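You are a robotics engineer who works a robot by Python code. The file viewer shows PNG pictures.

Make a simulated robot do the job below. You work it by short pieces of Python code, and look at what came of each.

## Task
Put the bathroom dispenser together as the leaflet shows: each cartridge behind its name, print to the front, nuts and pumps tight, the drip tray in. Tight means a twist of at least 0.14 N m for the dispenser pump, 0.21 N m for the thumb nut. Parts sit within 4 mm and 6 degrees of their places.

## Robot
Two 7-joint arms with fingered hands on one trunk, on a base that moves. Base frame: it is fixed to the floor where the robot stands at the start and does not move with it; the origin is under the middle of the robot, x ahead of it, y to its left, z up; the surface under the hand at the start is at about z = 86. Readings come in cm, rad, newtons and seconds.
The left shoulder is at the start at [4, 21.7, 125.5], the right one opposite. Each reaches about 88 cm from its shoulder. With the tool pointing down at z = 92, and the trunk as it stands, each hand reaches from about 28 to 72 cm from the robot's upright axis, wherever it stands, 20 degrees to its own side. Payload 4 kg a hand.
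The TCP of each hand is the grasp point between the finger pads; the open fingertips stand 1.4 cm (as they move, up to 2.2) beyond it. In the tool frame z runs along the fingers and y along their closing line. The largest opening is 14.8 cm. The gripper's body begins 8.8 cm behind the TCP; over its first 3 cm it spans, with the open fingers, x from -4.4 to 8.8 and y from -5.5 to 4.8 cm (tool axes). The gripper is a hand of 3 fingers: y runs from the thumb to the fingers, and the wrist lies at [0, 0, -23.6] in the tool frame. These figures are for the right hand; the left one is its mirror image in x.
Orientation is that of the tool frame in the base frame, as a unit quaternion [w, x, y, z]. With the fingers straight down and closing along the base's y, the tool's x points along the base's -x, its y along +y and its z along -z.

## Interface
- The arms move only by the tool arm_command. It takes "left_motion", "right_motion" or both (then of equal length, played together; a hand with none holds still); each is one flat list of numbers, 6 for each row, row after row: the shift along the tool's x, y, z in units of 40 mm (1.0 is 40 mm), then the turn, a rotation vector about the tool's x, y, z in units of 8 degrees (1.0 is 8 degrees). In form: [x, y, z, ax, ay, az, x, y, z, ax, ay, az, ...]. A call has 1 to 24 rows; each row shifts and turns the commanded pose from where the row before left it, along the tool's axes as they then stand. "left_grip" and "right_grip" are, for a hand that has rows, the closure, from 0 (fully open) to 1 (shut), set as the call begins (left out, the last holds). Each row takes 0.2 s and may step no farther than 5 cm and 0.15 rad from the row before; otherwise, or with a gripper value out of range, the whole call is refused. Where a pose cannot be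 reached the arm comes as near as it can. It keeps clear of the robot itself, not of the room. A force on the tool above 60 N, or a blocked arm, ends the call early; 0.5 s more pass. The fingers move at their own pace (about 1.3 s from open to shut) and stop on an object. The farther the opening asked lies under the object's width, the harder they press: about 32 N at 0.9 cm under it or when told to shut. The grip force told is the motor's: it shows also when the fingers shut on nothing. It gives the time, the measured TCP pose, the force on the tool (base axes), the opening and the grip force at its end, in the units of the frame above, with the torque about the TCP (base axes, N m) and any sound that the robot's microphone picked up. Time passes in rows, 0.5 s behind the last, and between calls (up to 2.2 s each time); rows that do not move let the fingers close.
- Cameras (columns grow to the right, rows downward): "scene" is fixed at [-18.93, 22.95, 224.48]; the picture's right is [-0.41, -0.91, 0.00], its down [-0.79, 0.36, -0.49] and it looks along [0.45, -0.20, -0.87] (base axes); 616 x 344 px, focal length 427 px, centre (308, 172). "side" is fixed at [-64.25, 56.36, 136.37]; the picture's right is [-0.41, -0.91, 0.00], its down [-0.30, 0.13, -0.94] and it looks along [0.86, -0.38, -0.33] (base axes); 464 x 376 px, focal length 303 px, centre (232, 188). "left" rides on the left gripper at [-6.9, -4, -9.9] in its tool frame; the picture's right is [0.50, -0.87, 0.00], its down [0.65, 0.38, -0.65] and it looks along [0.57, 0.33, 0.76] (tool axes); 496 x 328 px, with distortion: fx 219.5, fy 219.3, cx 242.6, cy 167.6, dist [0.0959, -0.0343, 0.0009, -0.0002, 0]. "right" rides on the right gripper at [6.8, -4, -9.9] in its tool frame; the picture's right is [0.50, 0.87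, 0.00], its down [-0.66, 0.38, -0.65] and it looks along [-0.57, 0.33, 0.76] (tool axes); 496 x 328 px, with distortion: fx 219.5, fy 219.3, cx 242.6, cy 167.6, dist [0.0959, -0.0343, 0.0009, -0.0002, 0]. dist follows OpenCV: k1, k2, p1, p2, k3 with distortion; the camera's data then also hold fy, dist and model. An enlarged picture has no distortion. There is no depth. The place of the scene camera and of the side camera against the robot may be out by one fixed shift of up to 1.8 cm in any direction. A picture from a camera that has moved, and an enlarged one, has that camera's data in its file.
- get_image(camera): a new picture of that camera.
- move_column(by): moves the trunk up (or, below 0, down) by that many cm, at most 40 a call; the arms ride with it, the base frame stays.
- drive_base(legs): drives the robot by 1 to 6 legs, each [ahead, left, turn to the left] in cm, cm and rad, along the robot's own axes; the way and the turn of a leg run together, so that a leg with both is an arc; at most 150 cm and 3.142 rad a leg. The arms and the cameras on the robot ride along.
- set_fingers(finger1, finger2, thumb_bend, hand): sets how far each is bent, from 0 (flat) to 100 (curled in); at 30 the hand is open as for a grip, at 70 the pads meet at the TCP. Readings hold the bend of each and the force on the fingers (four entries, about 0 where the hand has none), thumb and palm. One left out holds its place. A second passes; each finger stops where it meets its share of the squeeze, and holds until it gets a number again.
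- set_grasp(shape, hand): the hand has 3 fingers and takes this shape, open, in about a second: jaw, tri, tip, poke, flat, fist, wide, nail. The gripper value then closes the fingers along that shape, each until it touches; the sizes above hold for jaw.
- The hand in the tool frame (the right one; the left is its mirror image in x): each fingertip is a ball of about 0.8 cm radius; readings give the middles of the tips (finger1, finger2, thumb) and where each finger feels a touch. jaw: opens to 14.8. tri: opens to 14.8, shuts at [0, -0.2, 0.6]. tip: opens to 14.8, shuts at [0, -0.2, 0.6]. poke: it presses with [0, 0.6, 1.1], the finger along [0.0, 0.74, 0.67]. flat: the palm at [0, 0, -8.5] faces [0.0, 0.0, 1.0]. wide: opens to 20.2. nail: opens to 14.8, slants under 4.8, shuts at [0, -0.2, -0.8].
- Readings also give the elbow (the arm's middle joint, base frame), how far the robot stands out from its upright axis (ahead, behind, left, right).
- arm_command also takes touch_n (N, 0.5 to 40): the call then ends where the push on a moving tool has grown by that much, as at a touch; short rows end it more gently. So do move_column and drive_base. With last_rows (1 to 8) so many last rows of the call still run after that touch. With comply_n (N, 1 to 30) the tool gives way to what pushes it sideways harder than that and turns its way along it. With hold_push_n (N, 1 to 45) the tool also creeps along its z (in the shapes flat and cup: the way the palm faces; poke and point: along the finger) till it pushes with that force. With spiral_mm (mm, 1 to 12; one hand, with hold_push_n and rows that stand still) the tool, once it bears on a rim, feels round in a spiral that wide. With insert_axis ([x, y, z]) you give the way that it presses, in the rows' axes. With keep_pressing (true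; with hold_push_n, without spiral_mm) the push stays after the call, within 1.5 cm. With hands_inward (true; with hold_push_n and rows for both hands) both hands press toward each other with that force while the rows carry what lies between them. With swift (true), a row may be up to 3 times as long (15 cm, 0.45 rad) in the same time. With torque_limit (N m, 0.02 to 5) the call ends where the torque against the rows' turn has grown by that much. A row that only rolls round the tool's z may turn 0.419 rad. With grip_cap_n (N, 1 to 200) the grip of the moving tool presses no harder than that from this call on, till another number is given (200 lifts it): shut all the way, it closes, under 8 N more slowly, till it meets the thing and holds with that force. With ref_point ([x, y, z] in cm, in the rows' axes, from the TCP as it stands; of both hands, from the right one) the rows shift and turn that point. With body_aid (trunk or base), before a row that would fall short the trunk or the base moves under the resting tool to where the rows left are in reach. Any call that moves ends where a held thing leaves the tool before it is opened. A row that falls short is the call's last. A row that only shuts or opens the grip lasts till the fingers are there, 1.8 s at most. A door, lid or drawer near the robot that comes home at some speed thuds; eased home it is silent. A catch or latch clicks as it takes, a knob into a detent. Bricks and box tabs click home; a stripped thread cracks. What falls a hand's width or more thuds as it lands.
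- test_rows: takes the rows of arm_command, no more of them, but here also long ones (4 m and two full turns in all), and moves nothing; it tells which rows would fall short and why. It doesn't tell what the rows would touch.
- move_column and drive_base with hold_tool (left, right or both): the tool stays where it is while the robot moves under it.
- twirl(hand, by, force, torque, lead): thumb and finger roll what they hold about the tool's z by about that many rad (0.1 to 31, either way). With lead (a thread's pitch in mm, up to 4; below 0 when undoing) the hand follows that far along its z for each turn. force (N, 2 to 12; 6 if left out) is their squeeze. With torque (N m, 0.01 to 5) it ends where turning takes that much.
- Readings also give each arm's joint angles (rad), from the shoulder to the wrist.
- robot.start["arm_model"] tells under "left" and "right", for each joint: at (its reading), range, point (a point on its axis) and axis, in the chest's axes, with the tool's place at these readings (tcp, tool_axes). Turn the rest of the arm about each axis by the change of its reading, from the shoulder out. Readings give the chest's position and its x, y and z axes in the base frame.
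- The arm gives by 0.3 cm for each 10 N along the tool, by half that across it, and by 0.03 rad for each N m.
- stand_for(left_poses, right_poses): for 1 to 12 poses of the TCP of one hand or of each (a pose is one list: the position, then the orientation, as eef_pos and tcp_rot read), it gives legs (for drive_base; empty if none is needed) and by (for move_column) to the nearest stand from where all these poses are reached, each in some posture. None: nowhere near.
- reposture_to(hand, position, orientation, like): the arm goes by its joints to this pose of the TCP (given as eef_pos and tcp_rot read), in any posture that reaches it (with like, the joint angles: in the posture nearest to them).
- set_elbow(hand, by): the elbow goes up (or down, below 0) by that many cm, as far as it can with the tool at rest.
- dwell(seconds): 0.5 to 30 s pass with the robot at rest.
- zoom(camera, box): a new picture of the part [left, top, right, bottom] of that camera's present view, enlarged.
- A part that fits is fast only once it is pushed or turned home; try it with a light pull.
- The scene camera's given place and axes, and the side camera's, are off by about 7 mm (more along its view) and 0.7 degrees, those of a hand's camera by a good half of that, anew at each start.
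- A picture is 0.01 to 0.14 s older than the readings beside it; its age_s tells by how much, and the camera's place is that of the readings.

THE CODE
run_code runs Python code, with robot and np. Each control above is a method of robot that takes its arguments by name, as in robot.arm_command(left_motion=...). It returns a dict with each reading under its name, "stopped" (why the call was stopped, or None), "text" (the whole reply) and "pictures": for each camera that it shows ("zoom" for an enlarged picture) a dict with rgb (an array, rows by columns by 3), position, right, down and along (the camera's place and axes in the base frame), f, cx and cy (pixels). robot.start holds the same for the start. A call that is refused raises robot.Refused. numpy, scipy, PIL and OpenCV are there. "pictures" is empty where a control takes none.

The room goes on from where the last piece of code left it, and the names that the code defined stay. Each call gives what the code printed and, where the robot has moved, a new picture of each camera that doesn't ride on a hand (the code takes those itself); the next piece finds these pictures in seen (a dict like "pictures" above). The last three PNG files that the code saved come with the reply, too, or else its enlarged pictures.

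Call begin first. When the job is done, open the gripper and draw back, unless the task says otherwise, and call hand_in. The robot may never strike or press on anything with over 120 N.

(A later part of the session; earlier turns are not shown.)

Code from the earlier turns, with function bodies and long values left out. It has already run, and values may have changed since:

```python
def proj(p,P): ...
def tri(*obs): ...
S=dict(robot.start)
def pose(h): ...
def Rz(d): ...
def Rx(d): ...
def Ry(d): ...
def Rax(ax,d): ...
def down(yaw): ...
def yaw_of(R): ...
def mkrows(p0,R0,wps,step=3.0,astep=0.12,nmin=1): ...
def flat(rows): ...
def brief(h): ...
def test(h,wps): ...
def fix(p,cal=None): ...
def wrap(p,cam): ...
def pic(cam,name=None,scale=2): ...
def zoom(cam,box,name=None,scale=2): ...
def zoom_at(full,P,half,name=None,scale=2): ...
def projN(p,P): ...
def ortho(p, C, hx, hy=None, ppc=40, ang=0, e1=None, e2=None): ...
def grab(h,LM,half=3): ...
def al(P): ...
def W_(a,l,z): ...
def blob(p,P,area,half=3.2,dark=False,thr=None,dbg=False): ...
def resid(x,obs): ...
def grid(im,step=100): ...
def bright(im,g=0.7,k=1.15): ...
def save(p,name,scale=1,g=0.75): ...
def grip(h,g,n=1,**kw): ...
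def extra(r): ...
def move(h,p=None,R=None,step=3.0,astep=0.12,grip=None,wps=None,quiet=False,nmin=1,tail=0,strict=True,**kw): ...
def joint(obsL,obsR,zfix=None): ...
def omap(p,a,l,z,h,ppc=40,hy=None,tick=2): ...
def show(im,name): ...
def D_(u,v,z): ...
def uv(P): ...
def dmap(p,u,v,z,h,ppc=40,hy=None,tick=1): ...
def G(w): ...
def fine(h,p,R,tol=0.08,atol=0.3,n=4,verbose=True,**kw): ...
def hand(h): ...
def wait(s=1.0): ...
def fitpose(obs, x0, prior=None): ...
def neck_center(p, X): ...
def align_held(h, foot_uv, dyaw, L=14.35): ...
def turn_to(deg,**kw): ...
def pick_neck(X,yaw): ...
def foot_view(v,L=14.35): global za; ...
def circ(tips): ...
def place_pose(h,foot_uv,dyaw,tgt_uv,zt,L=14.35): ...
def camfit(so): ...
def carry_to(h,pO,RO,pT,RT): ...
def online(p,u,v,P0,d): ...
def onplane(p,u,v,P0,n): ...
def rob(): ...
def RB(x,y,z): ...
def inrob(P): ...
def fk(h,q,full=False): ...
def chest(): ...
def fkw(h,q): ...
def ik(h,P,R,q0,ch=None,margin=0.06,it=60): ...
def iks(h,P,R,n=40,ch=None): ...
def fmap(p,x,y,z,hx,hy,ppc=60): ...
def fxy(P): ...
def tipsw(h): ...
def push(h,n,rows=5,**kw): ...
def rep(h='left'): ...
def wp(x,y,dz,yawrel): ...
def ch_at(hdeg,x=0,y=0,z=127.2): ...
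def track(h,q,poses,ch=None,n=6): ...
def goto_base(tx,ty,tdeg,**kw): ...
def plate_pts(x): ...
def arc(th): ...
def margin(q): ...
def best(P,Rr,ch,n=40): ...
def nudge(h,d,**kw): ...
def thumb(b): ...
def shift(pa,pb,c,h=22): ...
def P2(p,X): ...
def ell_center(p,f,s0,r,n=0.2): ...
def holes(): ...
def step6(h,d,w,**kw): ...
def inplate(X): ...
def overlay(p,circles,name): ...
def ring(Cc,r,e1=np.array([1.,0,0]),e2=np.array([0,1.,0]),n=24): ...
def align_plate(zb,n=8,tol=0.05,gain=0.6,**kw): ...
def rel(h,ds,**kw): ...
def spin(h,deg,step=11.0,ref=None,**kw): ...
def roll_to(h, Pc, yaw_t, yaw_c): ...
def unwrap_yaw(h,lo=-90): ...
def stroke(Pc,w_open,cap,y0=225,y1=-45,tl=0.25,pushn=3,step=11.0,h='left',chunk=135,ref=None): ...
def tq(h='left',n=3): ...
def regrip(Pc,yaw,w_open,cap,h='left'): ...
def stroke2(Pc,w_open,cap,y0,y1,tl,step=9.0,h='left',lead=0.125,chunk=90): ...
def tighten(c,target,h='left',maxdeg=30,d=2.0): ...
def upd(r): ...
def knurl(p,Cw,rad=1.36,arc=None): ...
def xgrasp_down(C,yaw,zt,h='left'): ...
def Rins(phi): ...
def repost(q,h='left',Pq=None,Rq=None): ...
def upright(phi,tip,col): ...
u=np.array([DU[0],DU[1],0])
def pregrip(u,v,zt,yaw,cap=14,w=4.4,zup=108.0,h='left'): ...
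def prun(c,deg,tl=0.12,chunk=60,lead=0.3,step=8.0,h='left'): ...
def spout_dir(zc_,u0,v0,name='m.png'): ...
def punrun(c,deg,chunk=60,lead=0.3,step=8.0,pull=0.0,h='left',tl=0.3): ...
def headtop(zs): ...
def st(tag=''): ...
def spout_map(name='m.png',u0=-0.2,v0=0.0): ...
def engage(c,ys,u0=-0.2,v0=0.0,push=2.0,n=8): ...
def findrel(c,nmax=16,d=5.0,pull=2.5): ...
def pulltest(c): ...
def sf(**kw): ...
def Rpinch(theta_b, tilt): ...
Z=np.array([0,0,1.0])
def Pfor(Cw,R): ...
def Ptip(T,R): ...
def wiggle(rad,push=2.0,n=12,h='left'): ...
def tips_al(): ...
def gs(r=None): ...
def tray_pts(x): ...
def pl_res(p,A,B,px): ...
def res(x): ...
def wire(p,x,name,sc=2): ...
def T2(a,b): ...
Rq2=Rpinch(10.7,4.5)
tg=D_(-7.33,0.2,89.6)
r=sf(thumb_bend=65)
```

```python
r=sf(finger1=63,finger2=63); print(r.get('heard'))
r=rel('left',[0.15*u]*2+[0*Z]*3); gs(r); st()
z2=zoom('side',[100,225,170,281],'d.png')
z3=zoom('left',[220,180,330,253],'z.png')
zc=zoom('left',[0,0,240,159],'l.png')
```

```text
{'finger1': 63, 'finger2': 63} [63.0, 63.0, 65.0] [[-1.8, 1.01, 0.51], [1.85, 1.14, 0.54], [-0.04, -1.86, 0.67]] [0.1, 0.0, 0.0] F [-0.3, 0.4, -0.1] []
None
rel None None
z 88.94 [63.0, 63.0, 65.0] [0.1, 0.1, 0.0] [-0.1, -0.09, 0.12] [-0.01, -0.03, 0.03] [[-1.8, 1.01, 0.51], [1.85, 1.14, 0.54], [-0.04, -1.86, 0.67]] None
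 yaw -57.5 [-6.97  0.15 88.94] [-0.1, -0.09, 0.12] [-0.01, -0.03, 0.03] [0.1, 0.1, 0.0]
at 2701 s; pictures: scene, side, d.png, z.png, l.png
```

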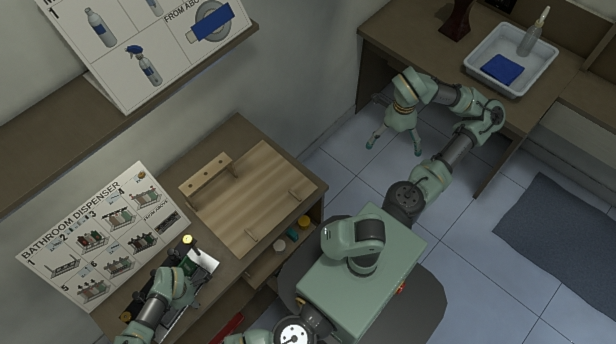

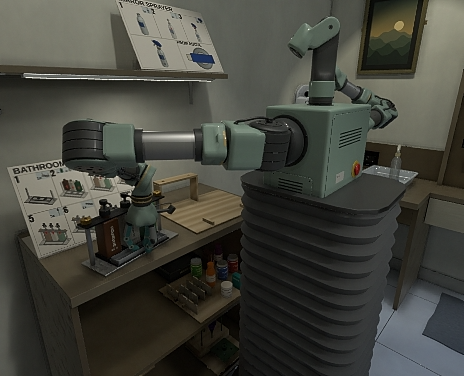

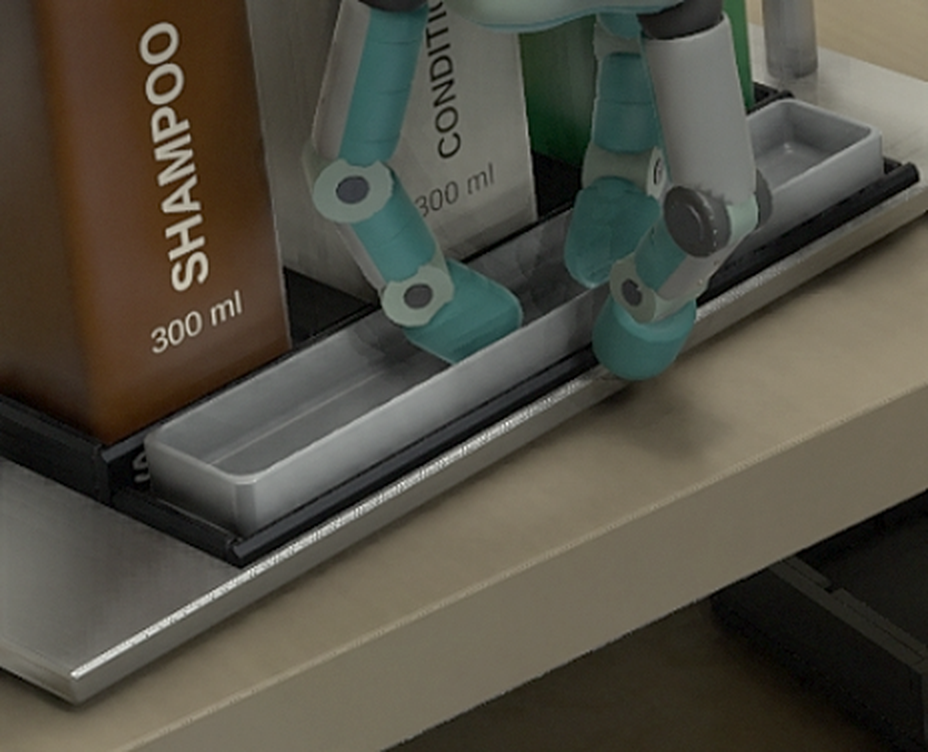

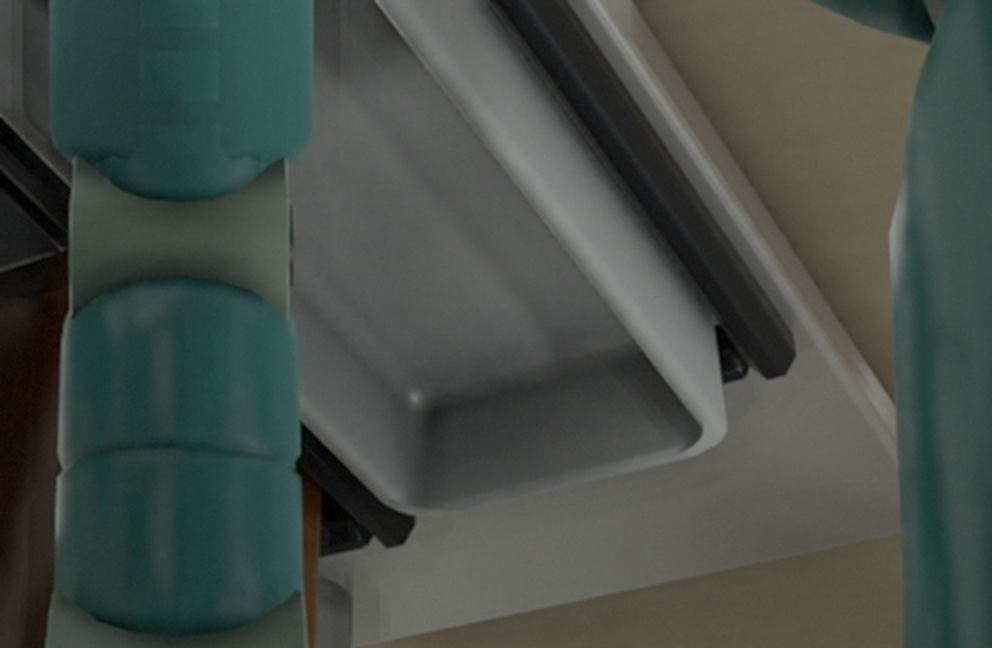

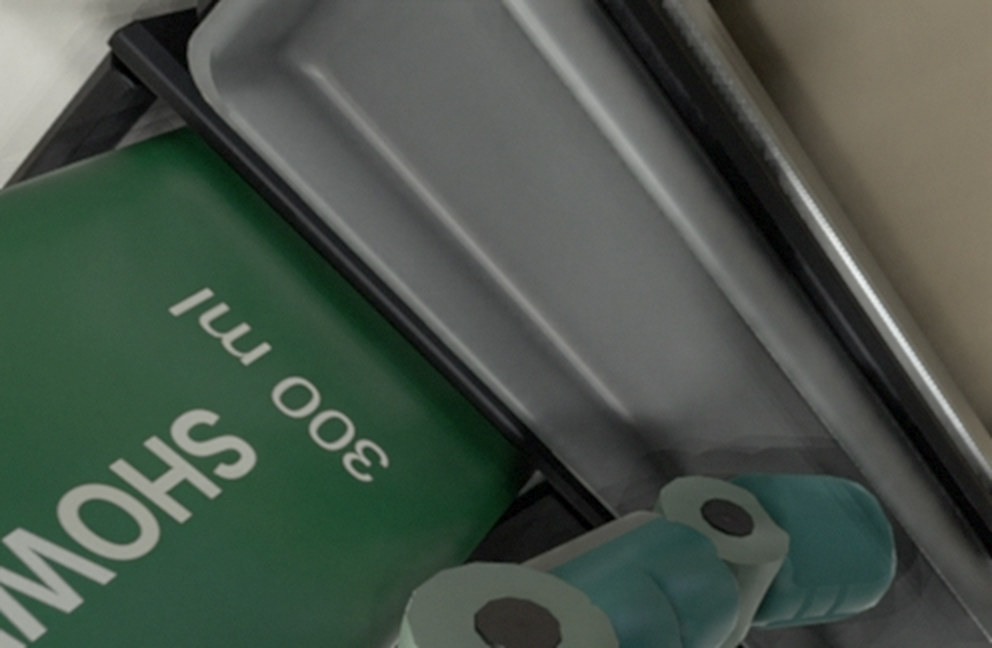

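```python
r=rel('left',[0.4*Z-0.03*u]*4+[0*Z]*2,touch_n=3); gs(r); st()
r=move('left',D_(-9,0.15,91.5),Rq2,step=0.6,touch_n=3); gs(r)
r=move('left',D_(-15,0.15,97),Rq2,step=1.2,touch_n=4); gs(r)
z2=zoom('side',[100,225,170,281],'d.png')
za=zoom('side',[100,250,135,278],'d1.png'); zb2=zoom('side',[145,222,180,250],'d2.png')
```

```text
rel None None
z 90.57 [63.0, 63.0, 65.0] [0.1, 0.0, 0.0] [-0.05, -0.1, 0.42] [0.02, 0.01, 0.04] [[-1.8, 1.01, 0.51], [1.85, 1.14, 0.54], [-0.04, -1.86, 0.67]] None
 yaw -57.5 [-7.17  0.09 90.57] [-0.05, -0.1, 0.42] [0.02, 0.01, 0.04] [0.1, 0.0, 0.0]
left t 2703.7 p [23.   45.6  91.44] yaw -57.1 tilt 4.6 F [-0.6, -1.1, 0.1] T [0.0, 0.02, -0.02] w 1.93 ff 0.0 q [1.777, 1.056, -2.182, 2.152, -2.19, 1.333, -2.251] elb [-0.71, 57.64, 126.83] stop None
z 91.44 [63.0, 63.0, 65.0] [0.0, 0.1, 0.0] [-0.05, -0.1, 0.42] [0.0, 0.02, -0.02] [[-1.8, 1.01, 0.51], [1.85, 1.14, 0.54], [-0.04, -1.86, 0.67]] None
left t 2707.5 p [18.23 42.11 96.82] yaw -57.1 tilt 4.6 F [0.6, 0.5, 0.4] T [0.0, -0.03, 0.0] w 1.93 ff 0.0 q [1.929, 1.155, -2.166, 2.41, -2.201, 1.511, -2.197] elb [-4.77, 57.63, 128.64] stop None
z 96.82 [63.0, 63.0, 65.0] [0.1, 0.0, 0.0] [-0.05, -0.1, 0.42] [0.0, -0.03, 0.0] [[-1.8, 1.01, 0.51], [1.85, 1.14, 0.54], [-0.04, -1.86, 0.67]] None
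at 2707 s; pictures: scene, side, d.png, d1.png, d2.png
```

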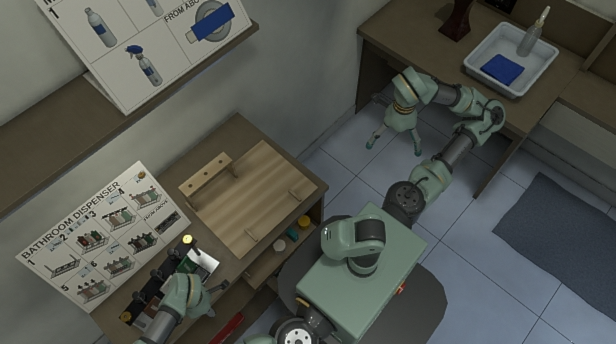

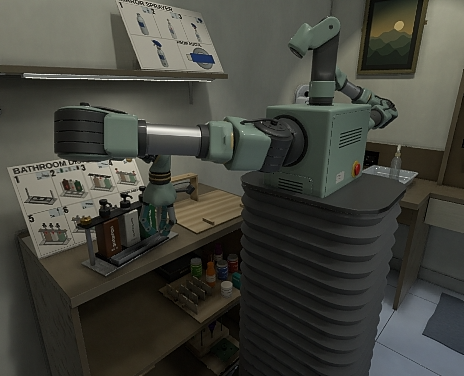

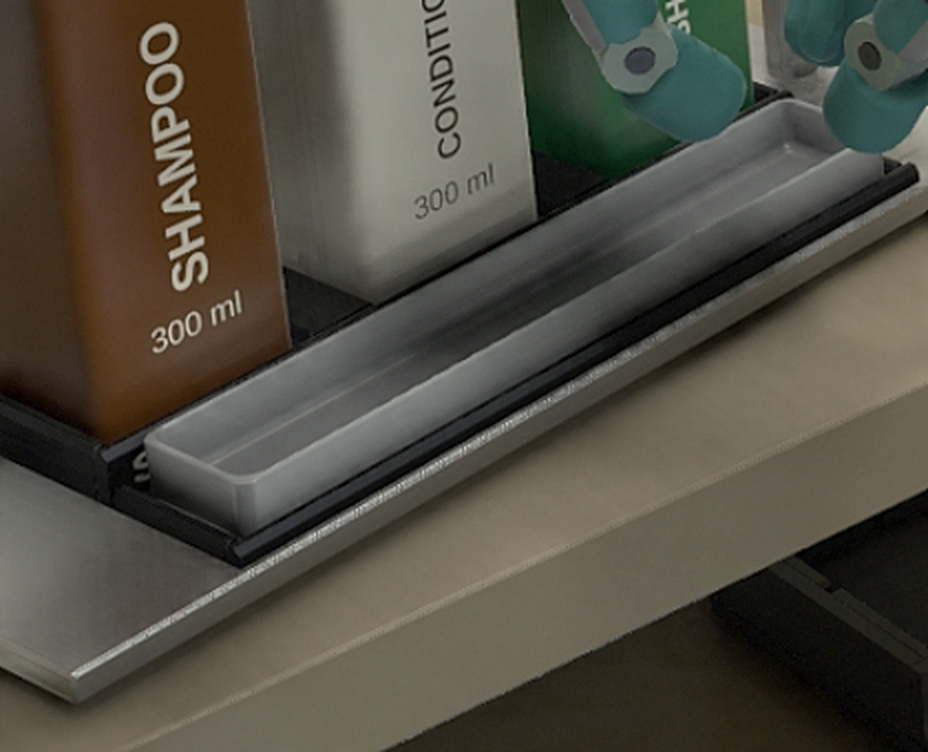

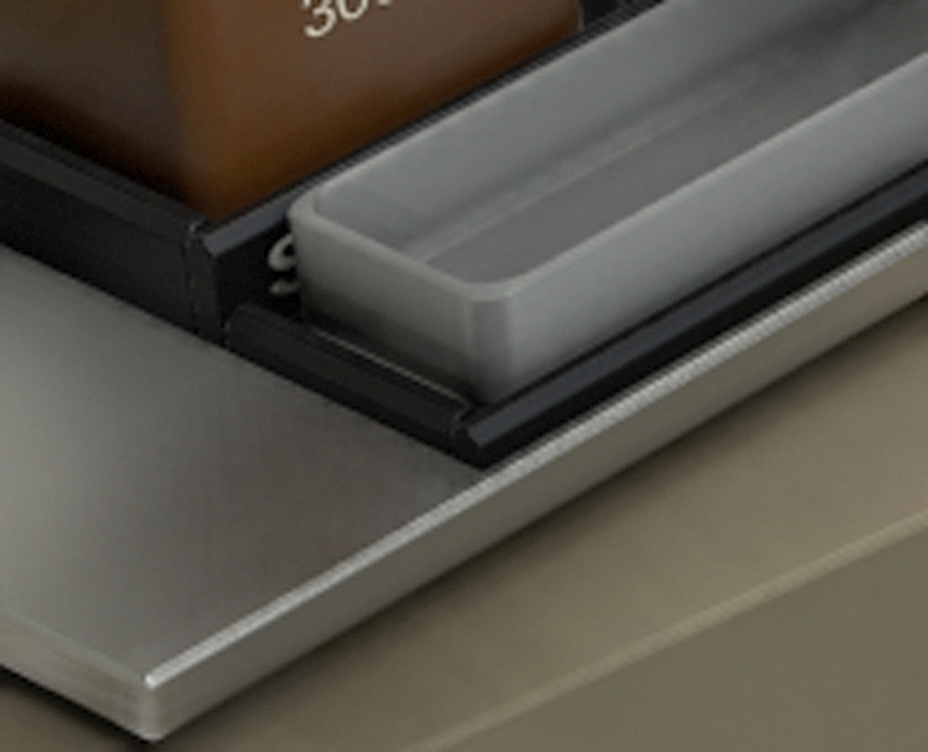

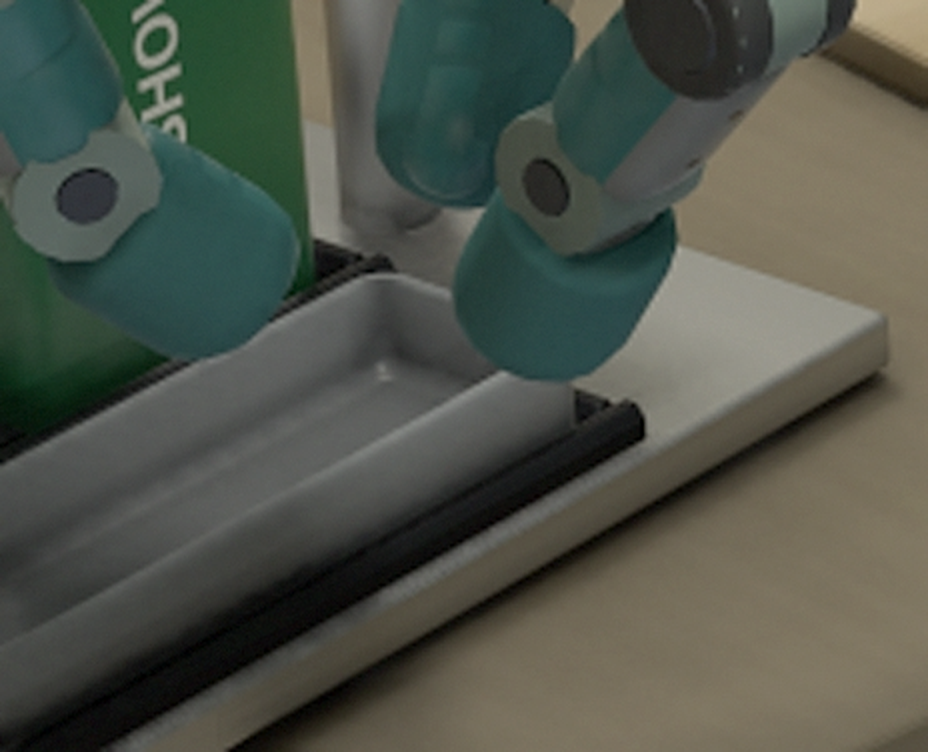

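```python
wps=[(D_(-16,0,104),Rq2),(D_(-15,0,104),down(244))]
t=test('left',wps); print(t['text'][:300])
if 'every row' in t['text']:
    move('left',wps=wps,step=2,astep=0.1)
    upd(robot.set_grasp(shape='jaw',hand='left'))
    p=pic('left','l.png')
    zl=zoom_at(p,D_(-5.3,9.5,87.8),3.2,'z1.png'); zr=zoom_at(p,D_(-5.3,-9.2,87.8),3.2,'z2.png')
```

```text
left hand would fall short: row 6, 7 (row 6: joint 3, 7 at its end (1 is at the shoulder); short by 0.2 cm and 0.087 rad; another posture of the arm reaches the last pose; with body_aid the robot looks for a place from which the rows are in reach)
left fingertips at the last pose, as now bent (base
at 2707 s; pictures: scene, side
```

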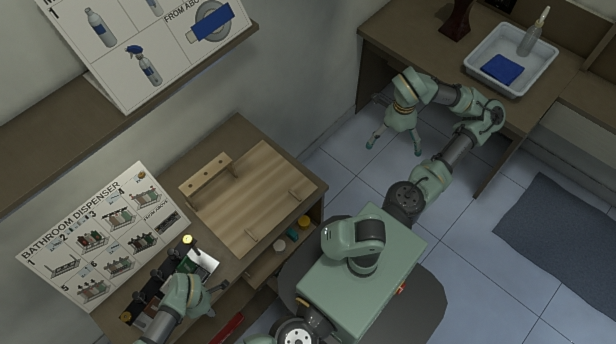

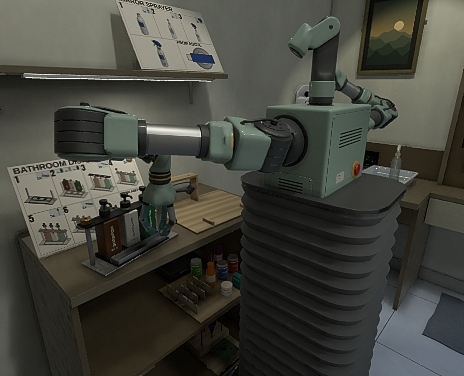

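```python
Rv=Rpinch(0,4.5)
wps=[(D_(-14,-4,99),Rv)]
t=test('left',wps); print(t['text'][:200])
move('left',wps=wps,step=1.5,astep=0.06,touch_n=5,tail=1)
p1=pic('left'); zr=zoom_at(p1,D_(-5.3,-9.2,87.8),3.0,'z2.png')
wps=[(D_(-14,14,99),Rq2)]
t=test('left',wps); print(t['text'][:200])
if 'every row' in t['text']:
    move('left',wps=wps,step=1.5,astep=0.06,touch_n=5,tail=1)
    p2=pic('left'); zl=zoom_at(p2,D_(-5.3,9.5,87.8),3.0,'z1.png')
    show(np.hstack([dmap(zl,-5.3,9.5,88.35,2.8,ppc=90,hy=3.4),dmap(zr,-5.3,-9.2,88.35,2.8,ppc=90,hy=3.4)]),'m.png')
```

```text
every row is in reach
left fingertips at the last pose, as now bent (base frame): [[23.1, 37.9, 98.8], [21.7, 41.3, 98.7], [19.7, 38.5, 98.5]]
left t 2709.9 p [21.15 39.04 99.24] yaw -68.2 tilt 4.3 F [0.4, -0.4, -0.2] T [0.03, 0.02, 0.01] w 1.93 ff 0.0 q [1.974, 1.021, -2.143, 2.391, -2.093, 1.475, -2.292] elb [-0.11, 56.81, 131.34] stop None
every row is in reach
left fingertips at the last pose, as now bent (base frame): [[13.3, 53.3, 98.6], [11.4, 56.4, 98.5], [9.9, 53.3, 98.2]]
left t 2717.7 p [11.28 54.32 99.11] yaw -57.3 tilt 4.3 F [0.2, -0.6, -1.1] T [-0.02, 0.01, 0.0] w 1.93 ff 0.0 q [2.051, 1.559, -2.136, 2.197, -2.201, 1.731, -2.901] elb [-18.21, 55.5, 124.74] stop None
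at 2718 s; pictures: scene, side, z2.png, z1.png, m.png
```

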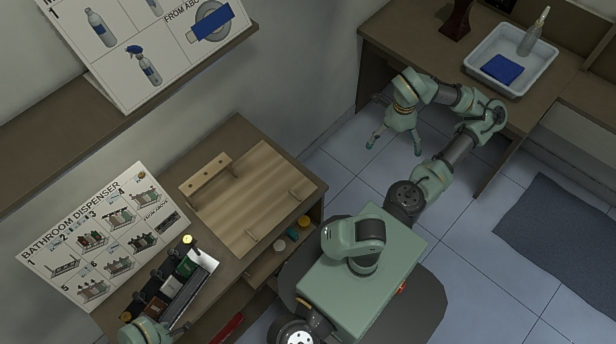

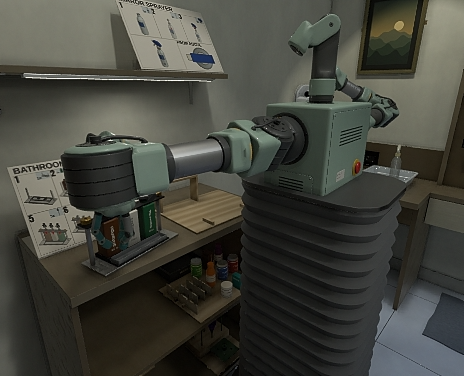

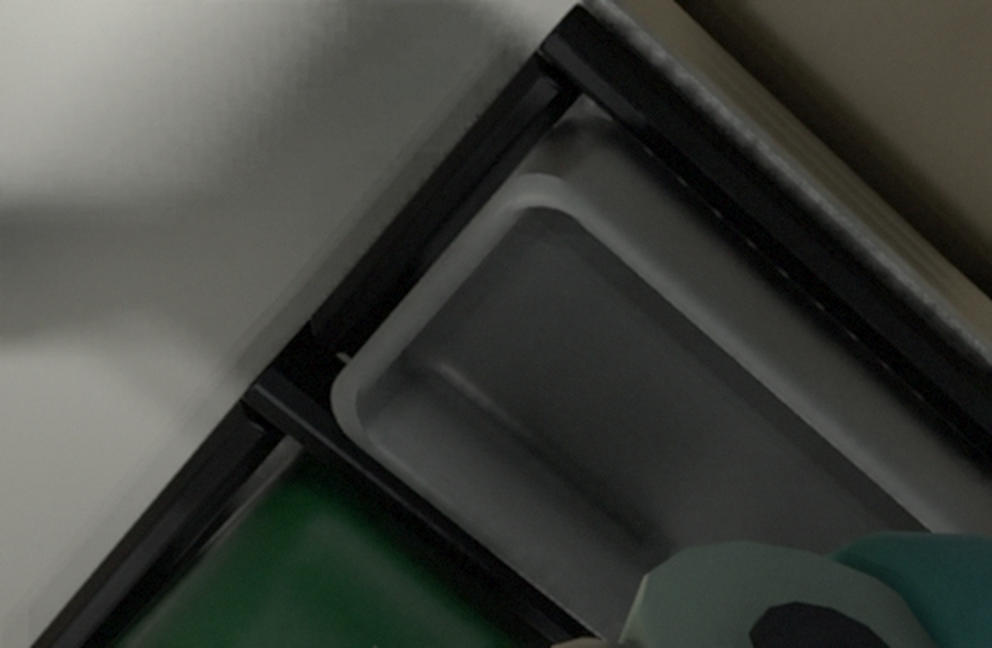

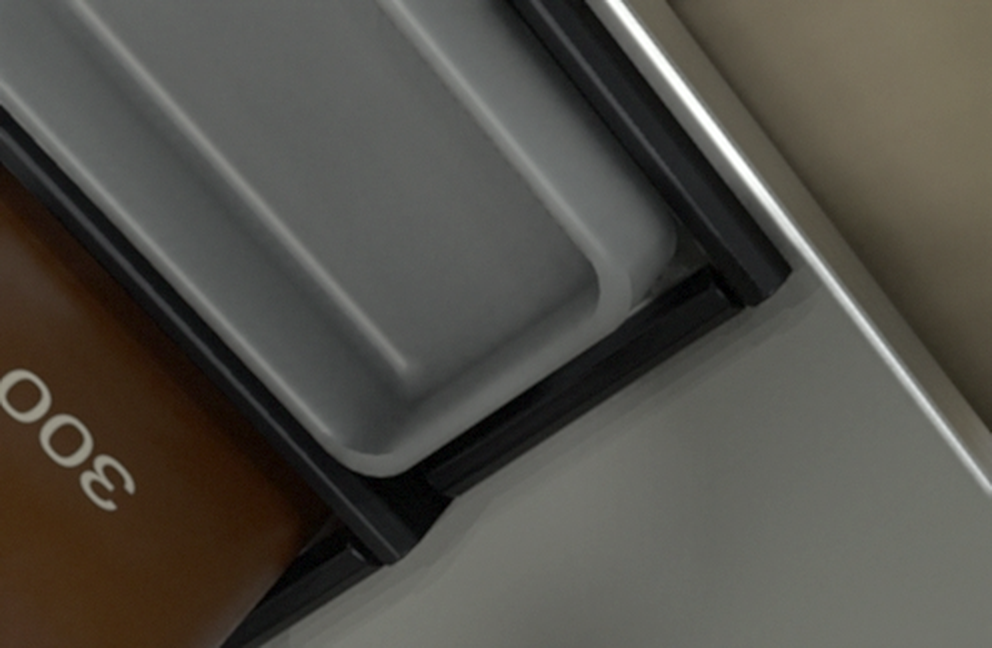

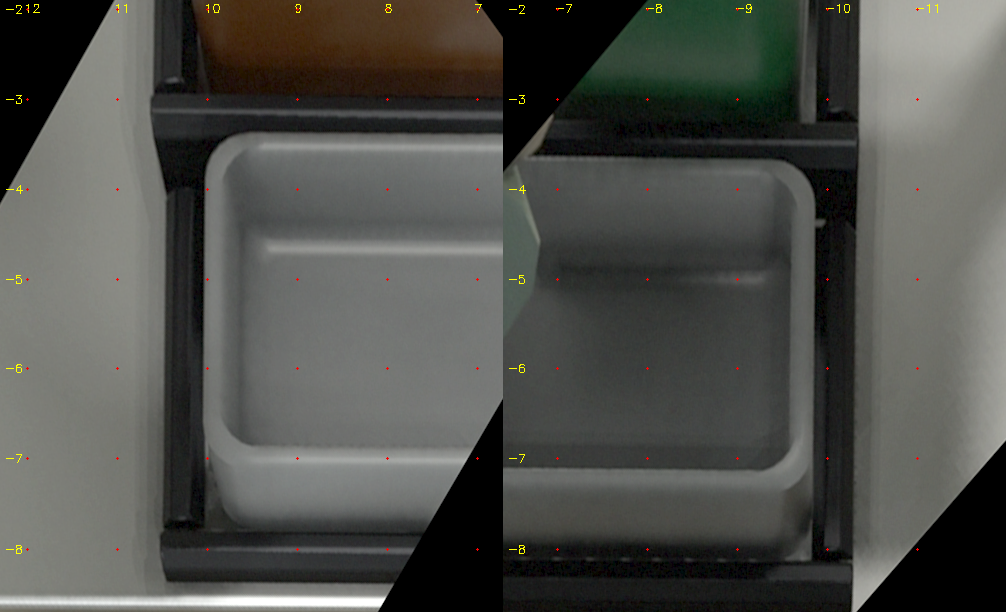

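```python
wps=[(D_(-15,6,104),Rq2),(D_(-15,-10,108),Rq2),(W_(42,-6,108),down(-68))]
t=test('left',wps); print(t['text'][:200])
if 'every row' in t['text']:
    move('left',wps=wps,step=2.5,astep=0.08,tail=1)
    upd(robot.set_grasp(shape='jaw',hand='left')); r=grip('left',0.0,n=3); brief('left'); brief('right')
    r=upd(robot.dwell(seconds=3)); print(r.get('heard'))
z2=zoom('side',[70,180,185,273],'d.png')
ps=pic('scene'); z3=zoom_at(ps,D_(-2,0,94),13,'s.png')
pl=pic('left','l.png')
```

```text
every row is in reach
left fingertips at the last pose, as now bent (base frame): [[43.0, 8.8, 107.2], [41.7, 12.1, 107.1], [39.7, 9.4, 107.1]]
left t 2723.0 p [ 41.41  10.18 107.54] yaw -68.1 tilt 0.1 F [0.8, 0.4, -0.2] T [-0.01, -0.03, 0.01] w 1.93 ff 0.0 q [1.871, 0.017, -1.717, 1.658, -1.801, 1.693, -2.121] elb [27.23, 34.22, 135.05] stop None
left t 2724.6 p [ 41.44  10.15 107.53] yaw -68.1 tilt 0.1 F [0.8, 0.4, 0.3] T [0.03, 0.03, 0.03] w 14.69 ff 0.1 q [1.871, 0.019, -1.717, 1.658, -1.801, 1.693, -2.121] elb [27.23, 34.22, 135.05] stop None
right t 2724.6 p [ 35.83 -29.58 117.26] yaw 175.3 tilt 0.3 F [1.0, -0.7, 0.2] T [-0.01, -0.05, 0.02] w 14.69 ff 0.0 q [1.569, 1.688, -0.812, 2.391, -2.239, 2.834, -1.461] elb [26.73, -51.76, 126.64] stop None
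None
at 2728 s; pictures: scene, side, d.png, s.png, l.png
```

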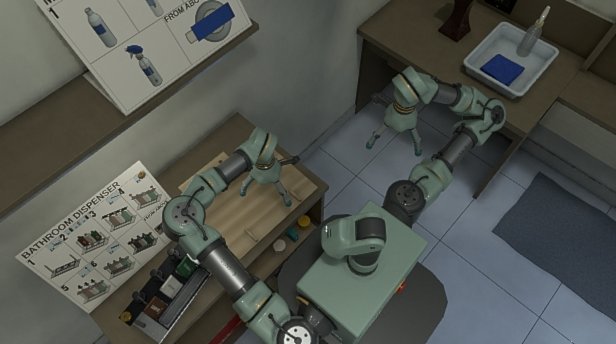

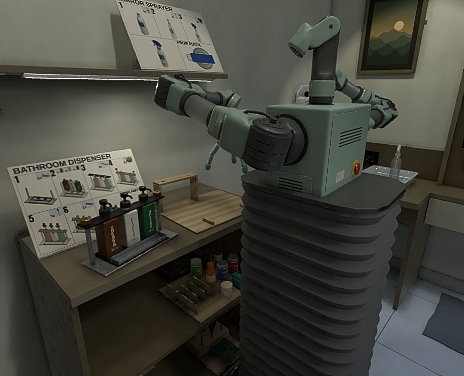

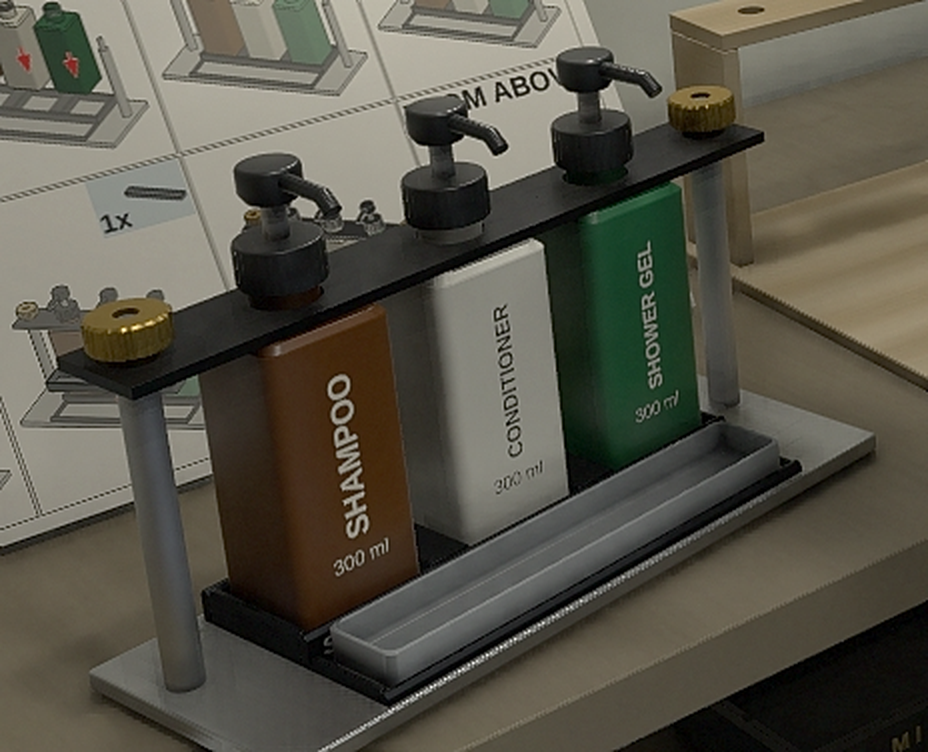

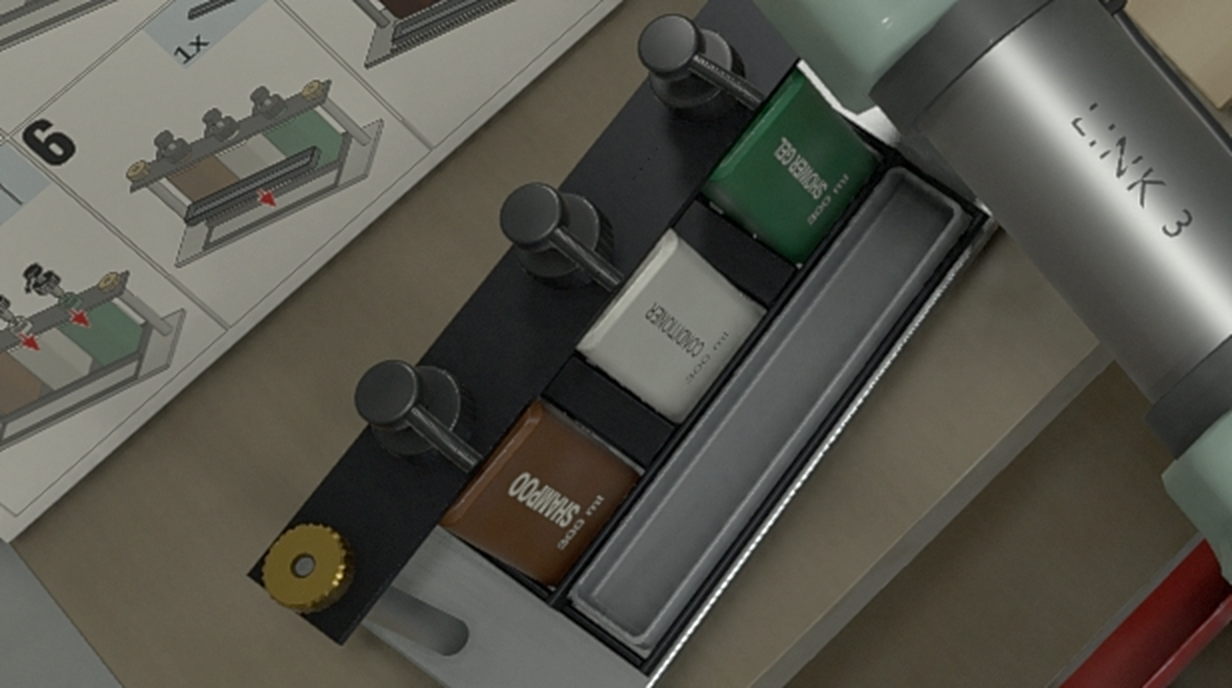

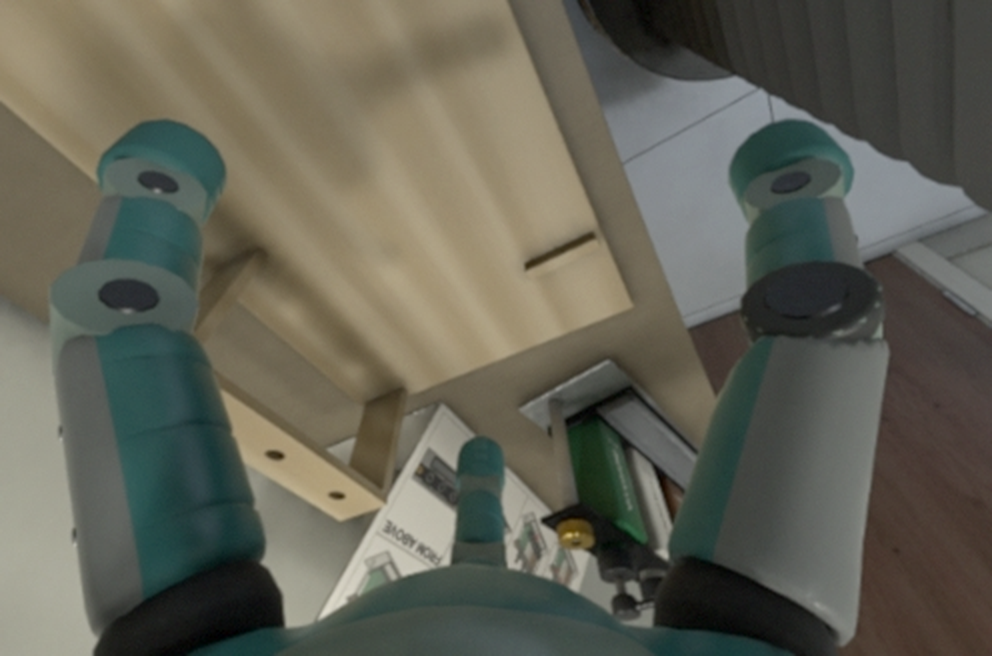

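Request:
hand_in()

```text
Handed in.
```

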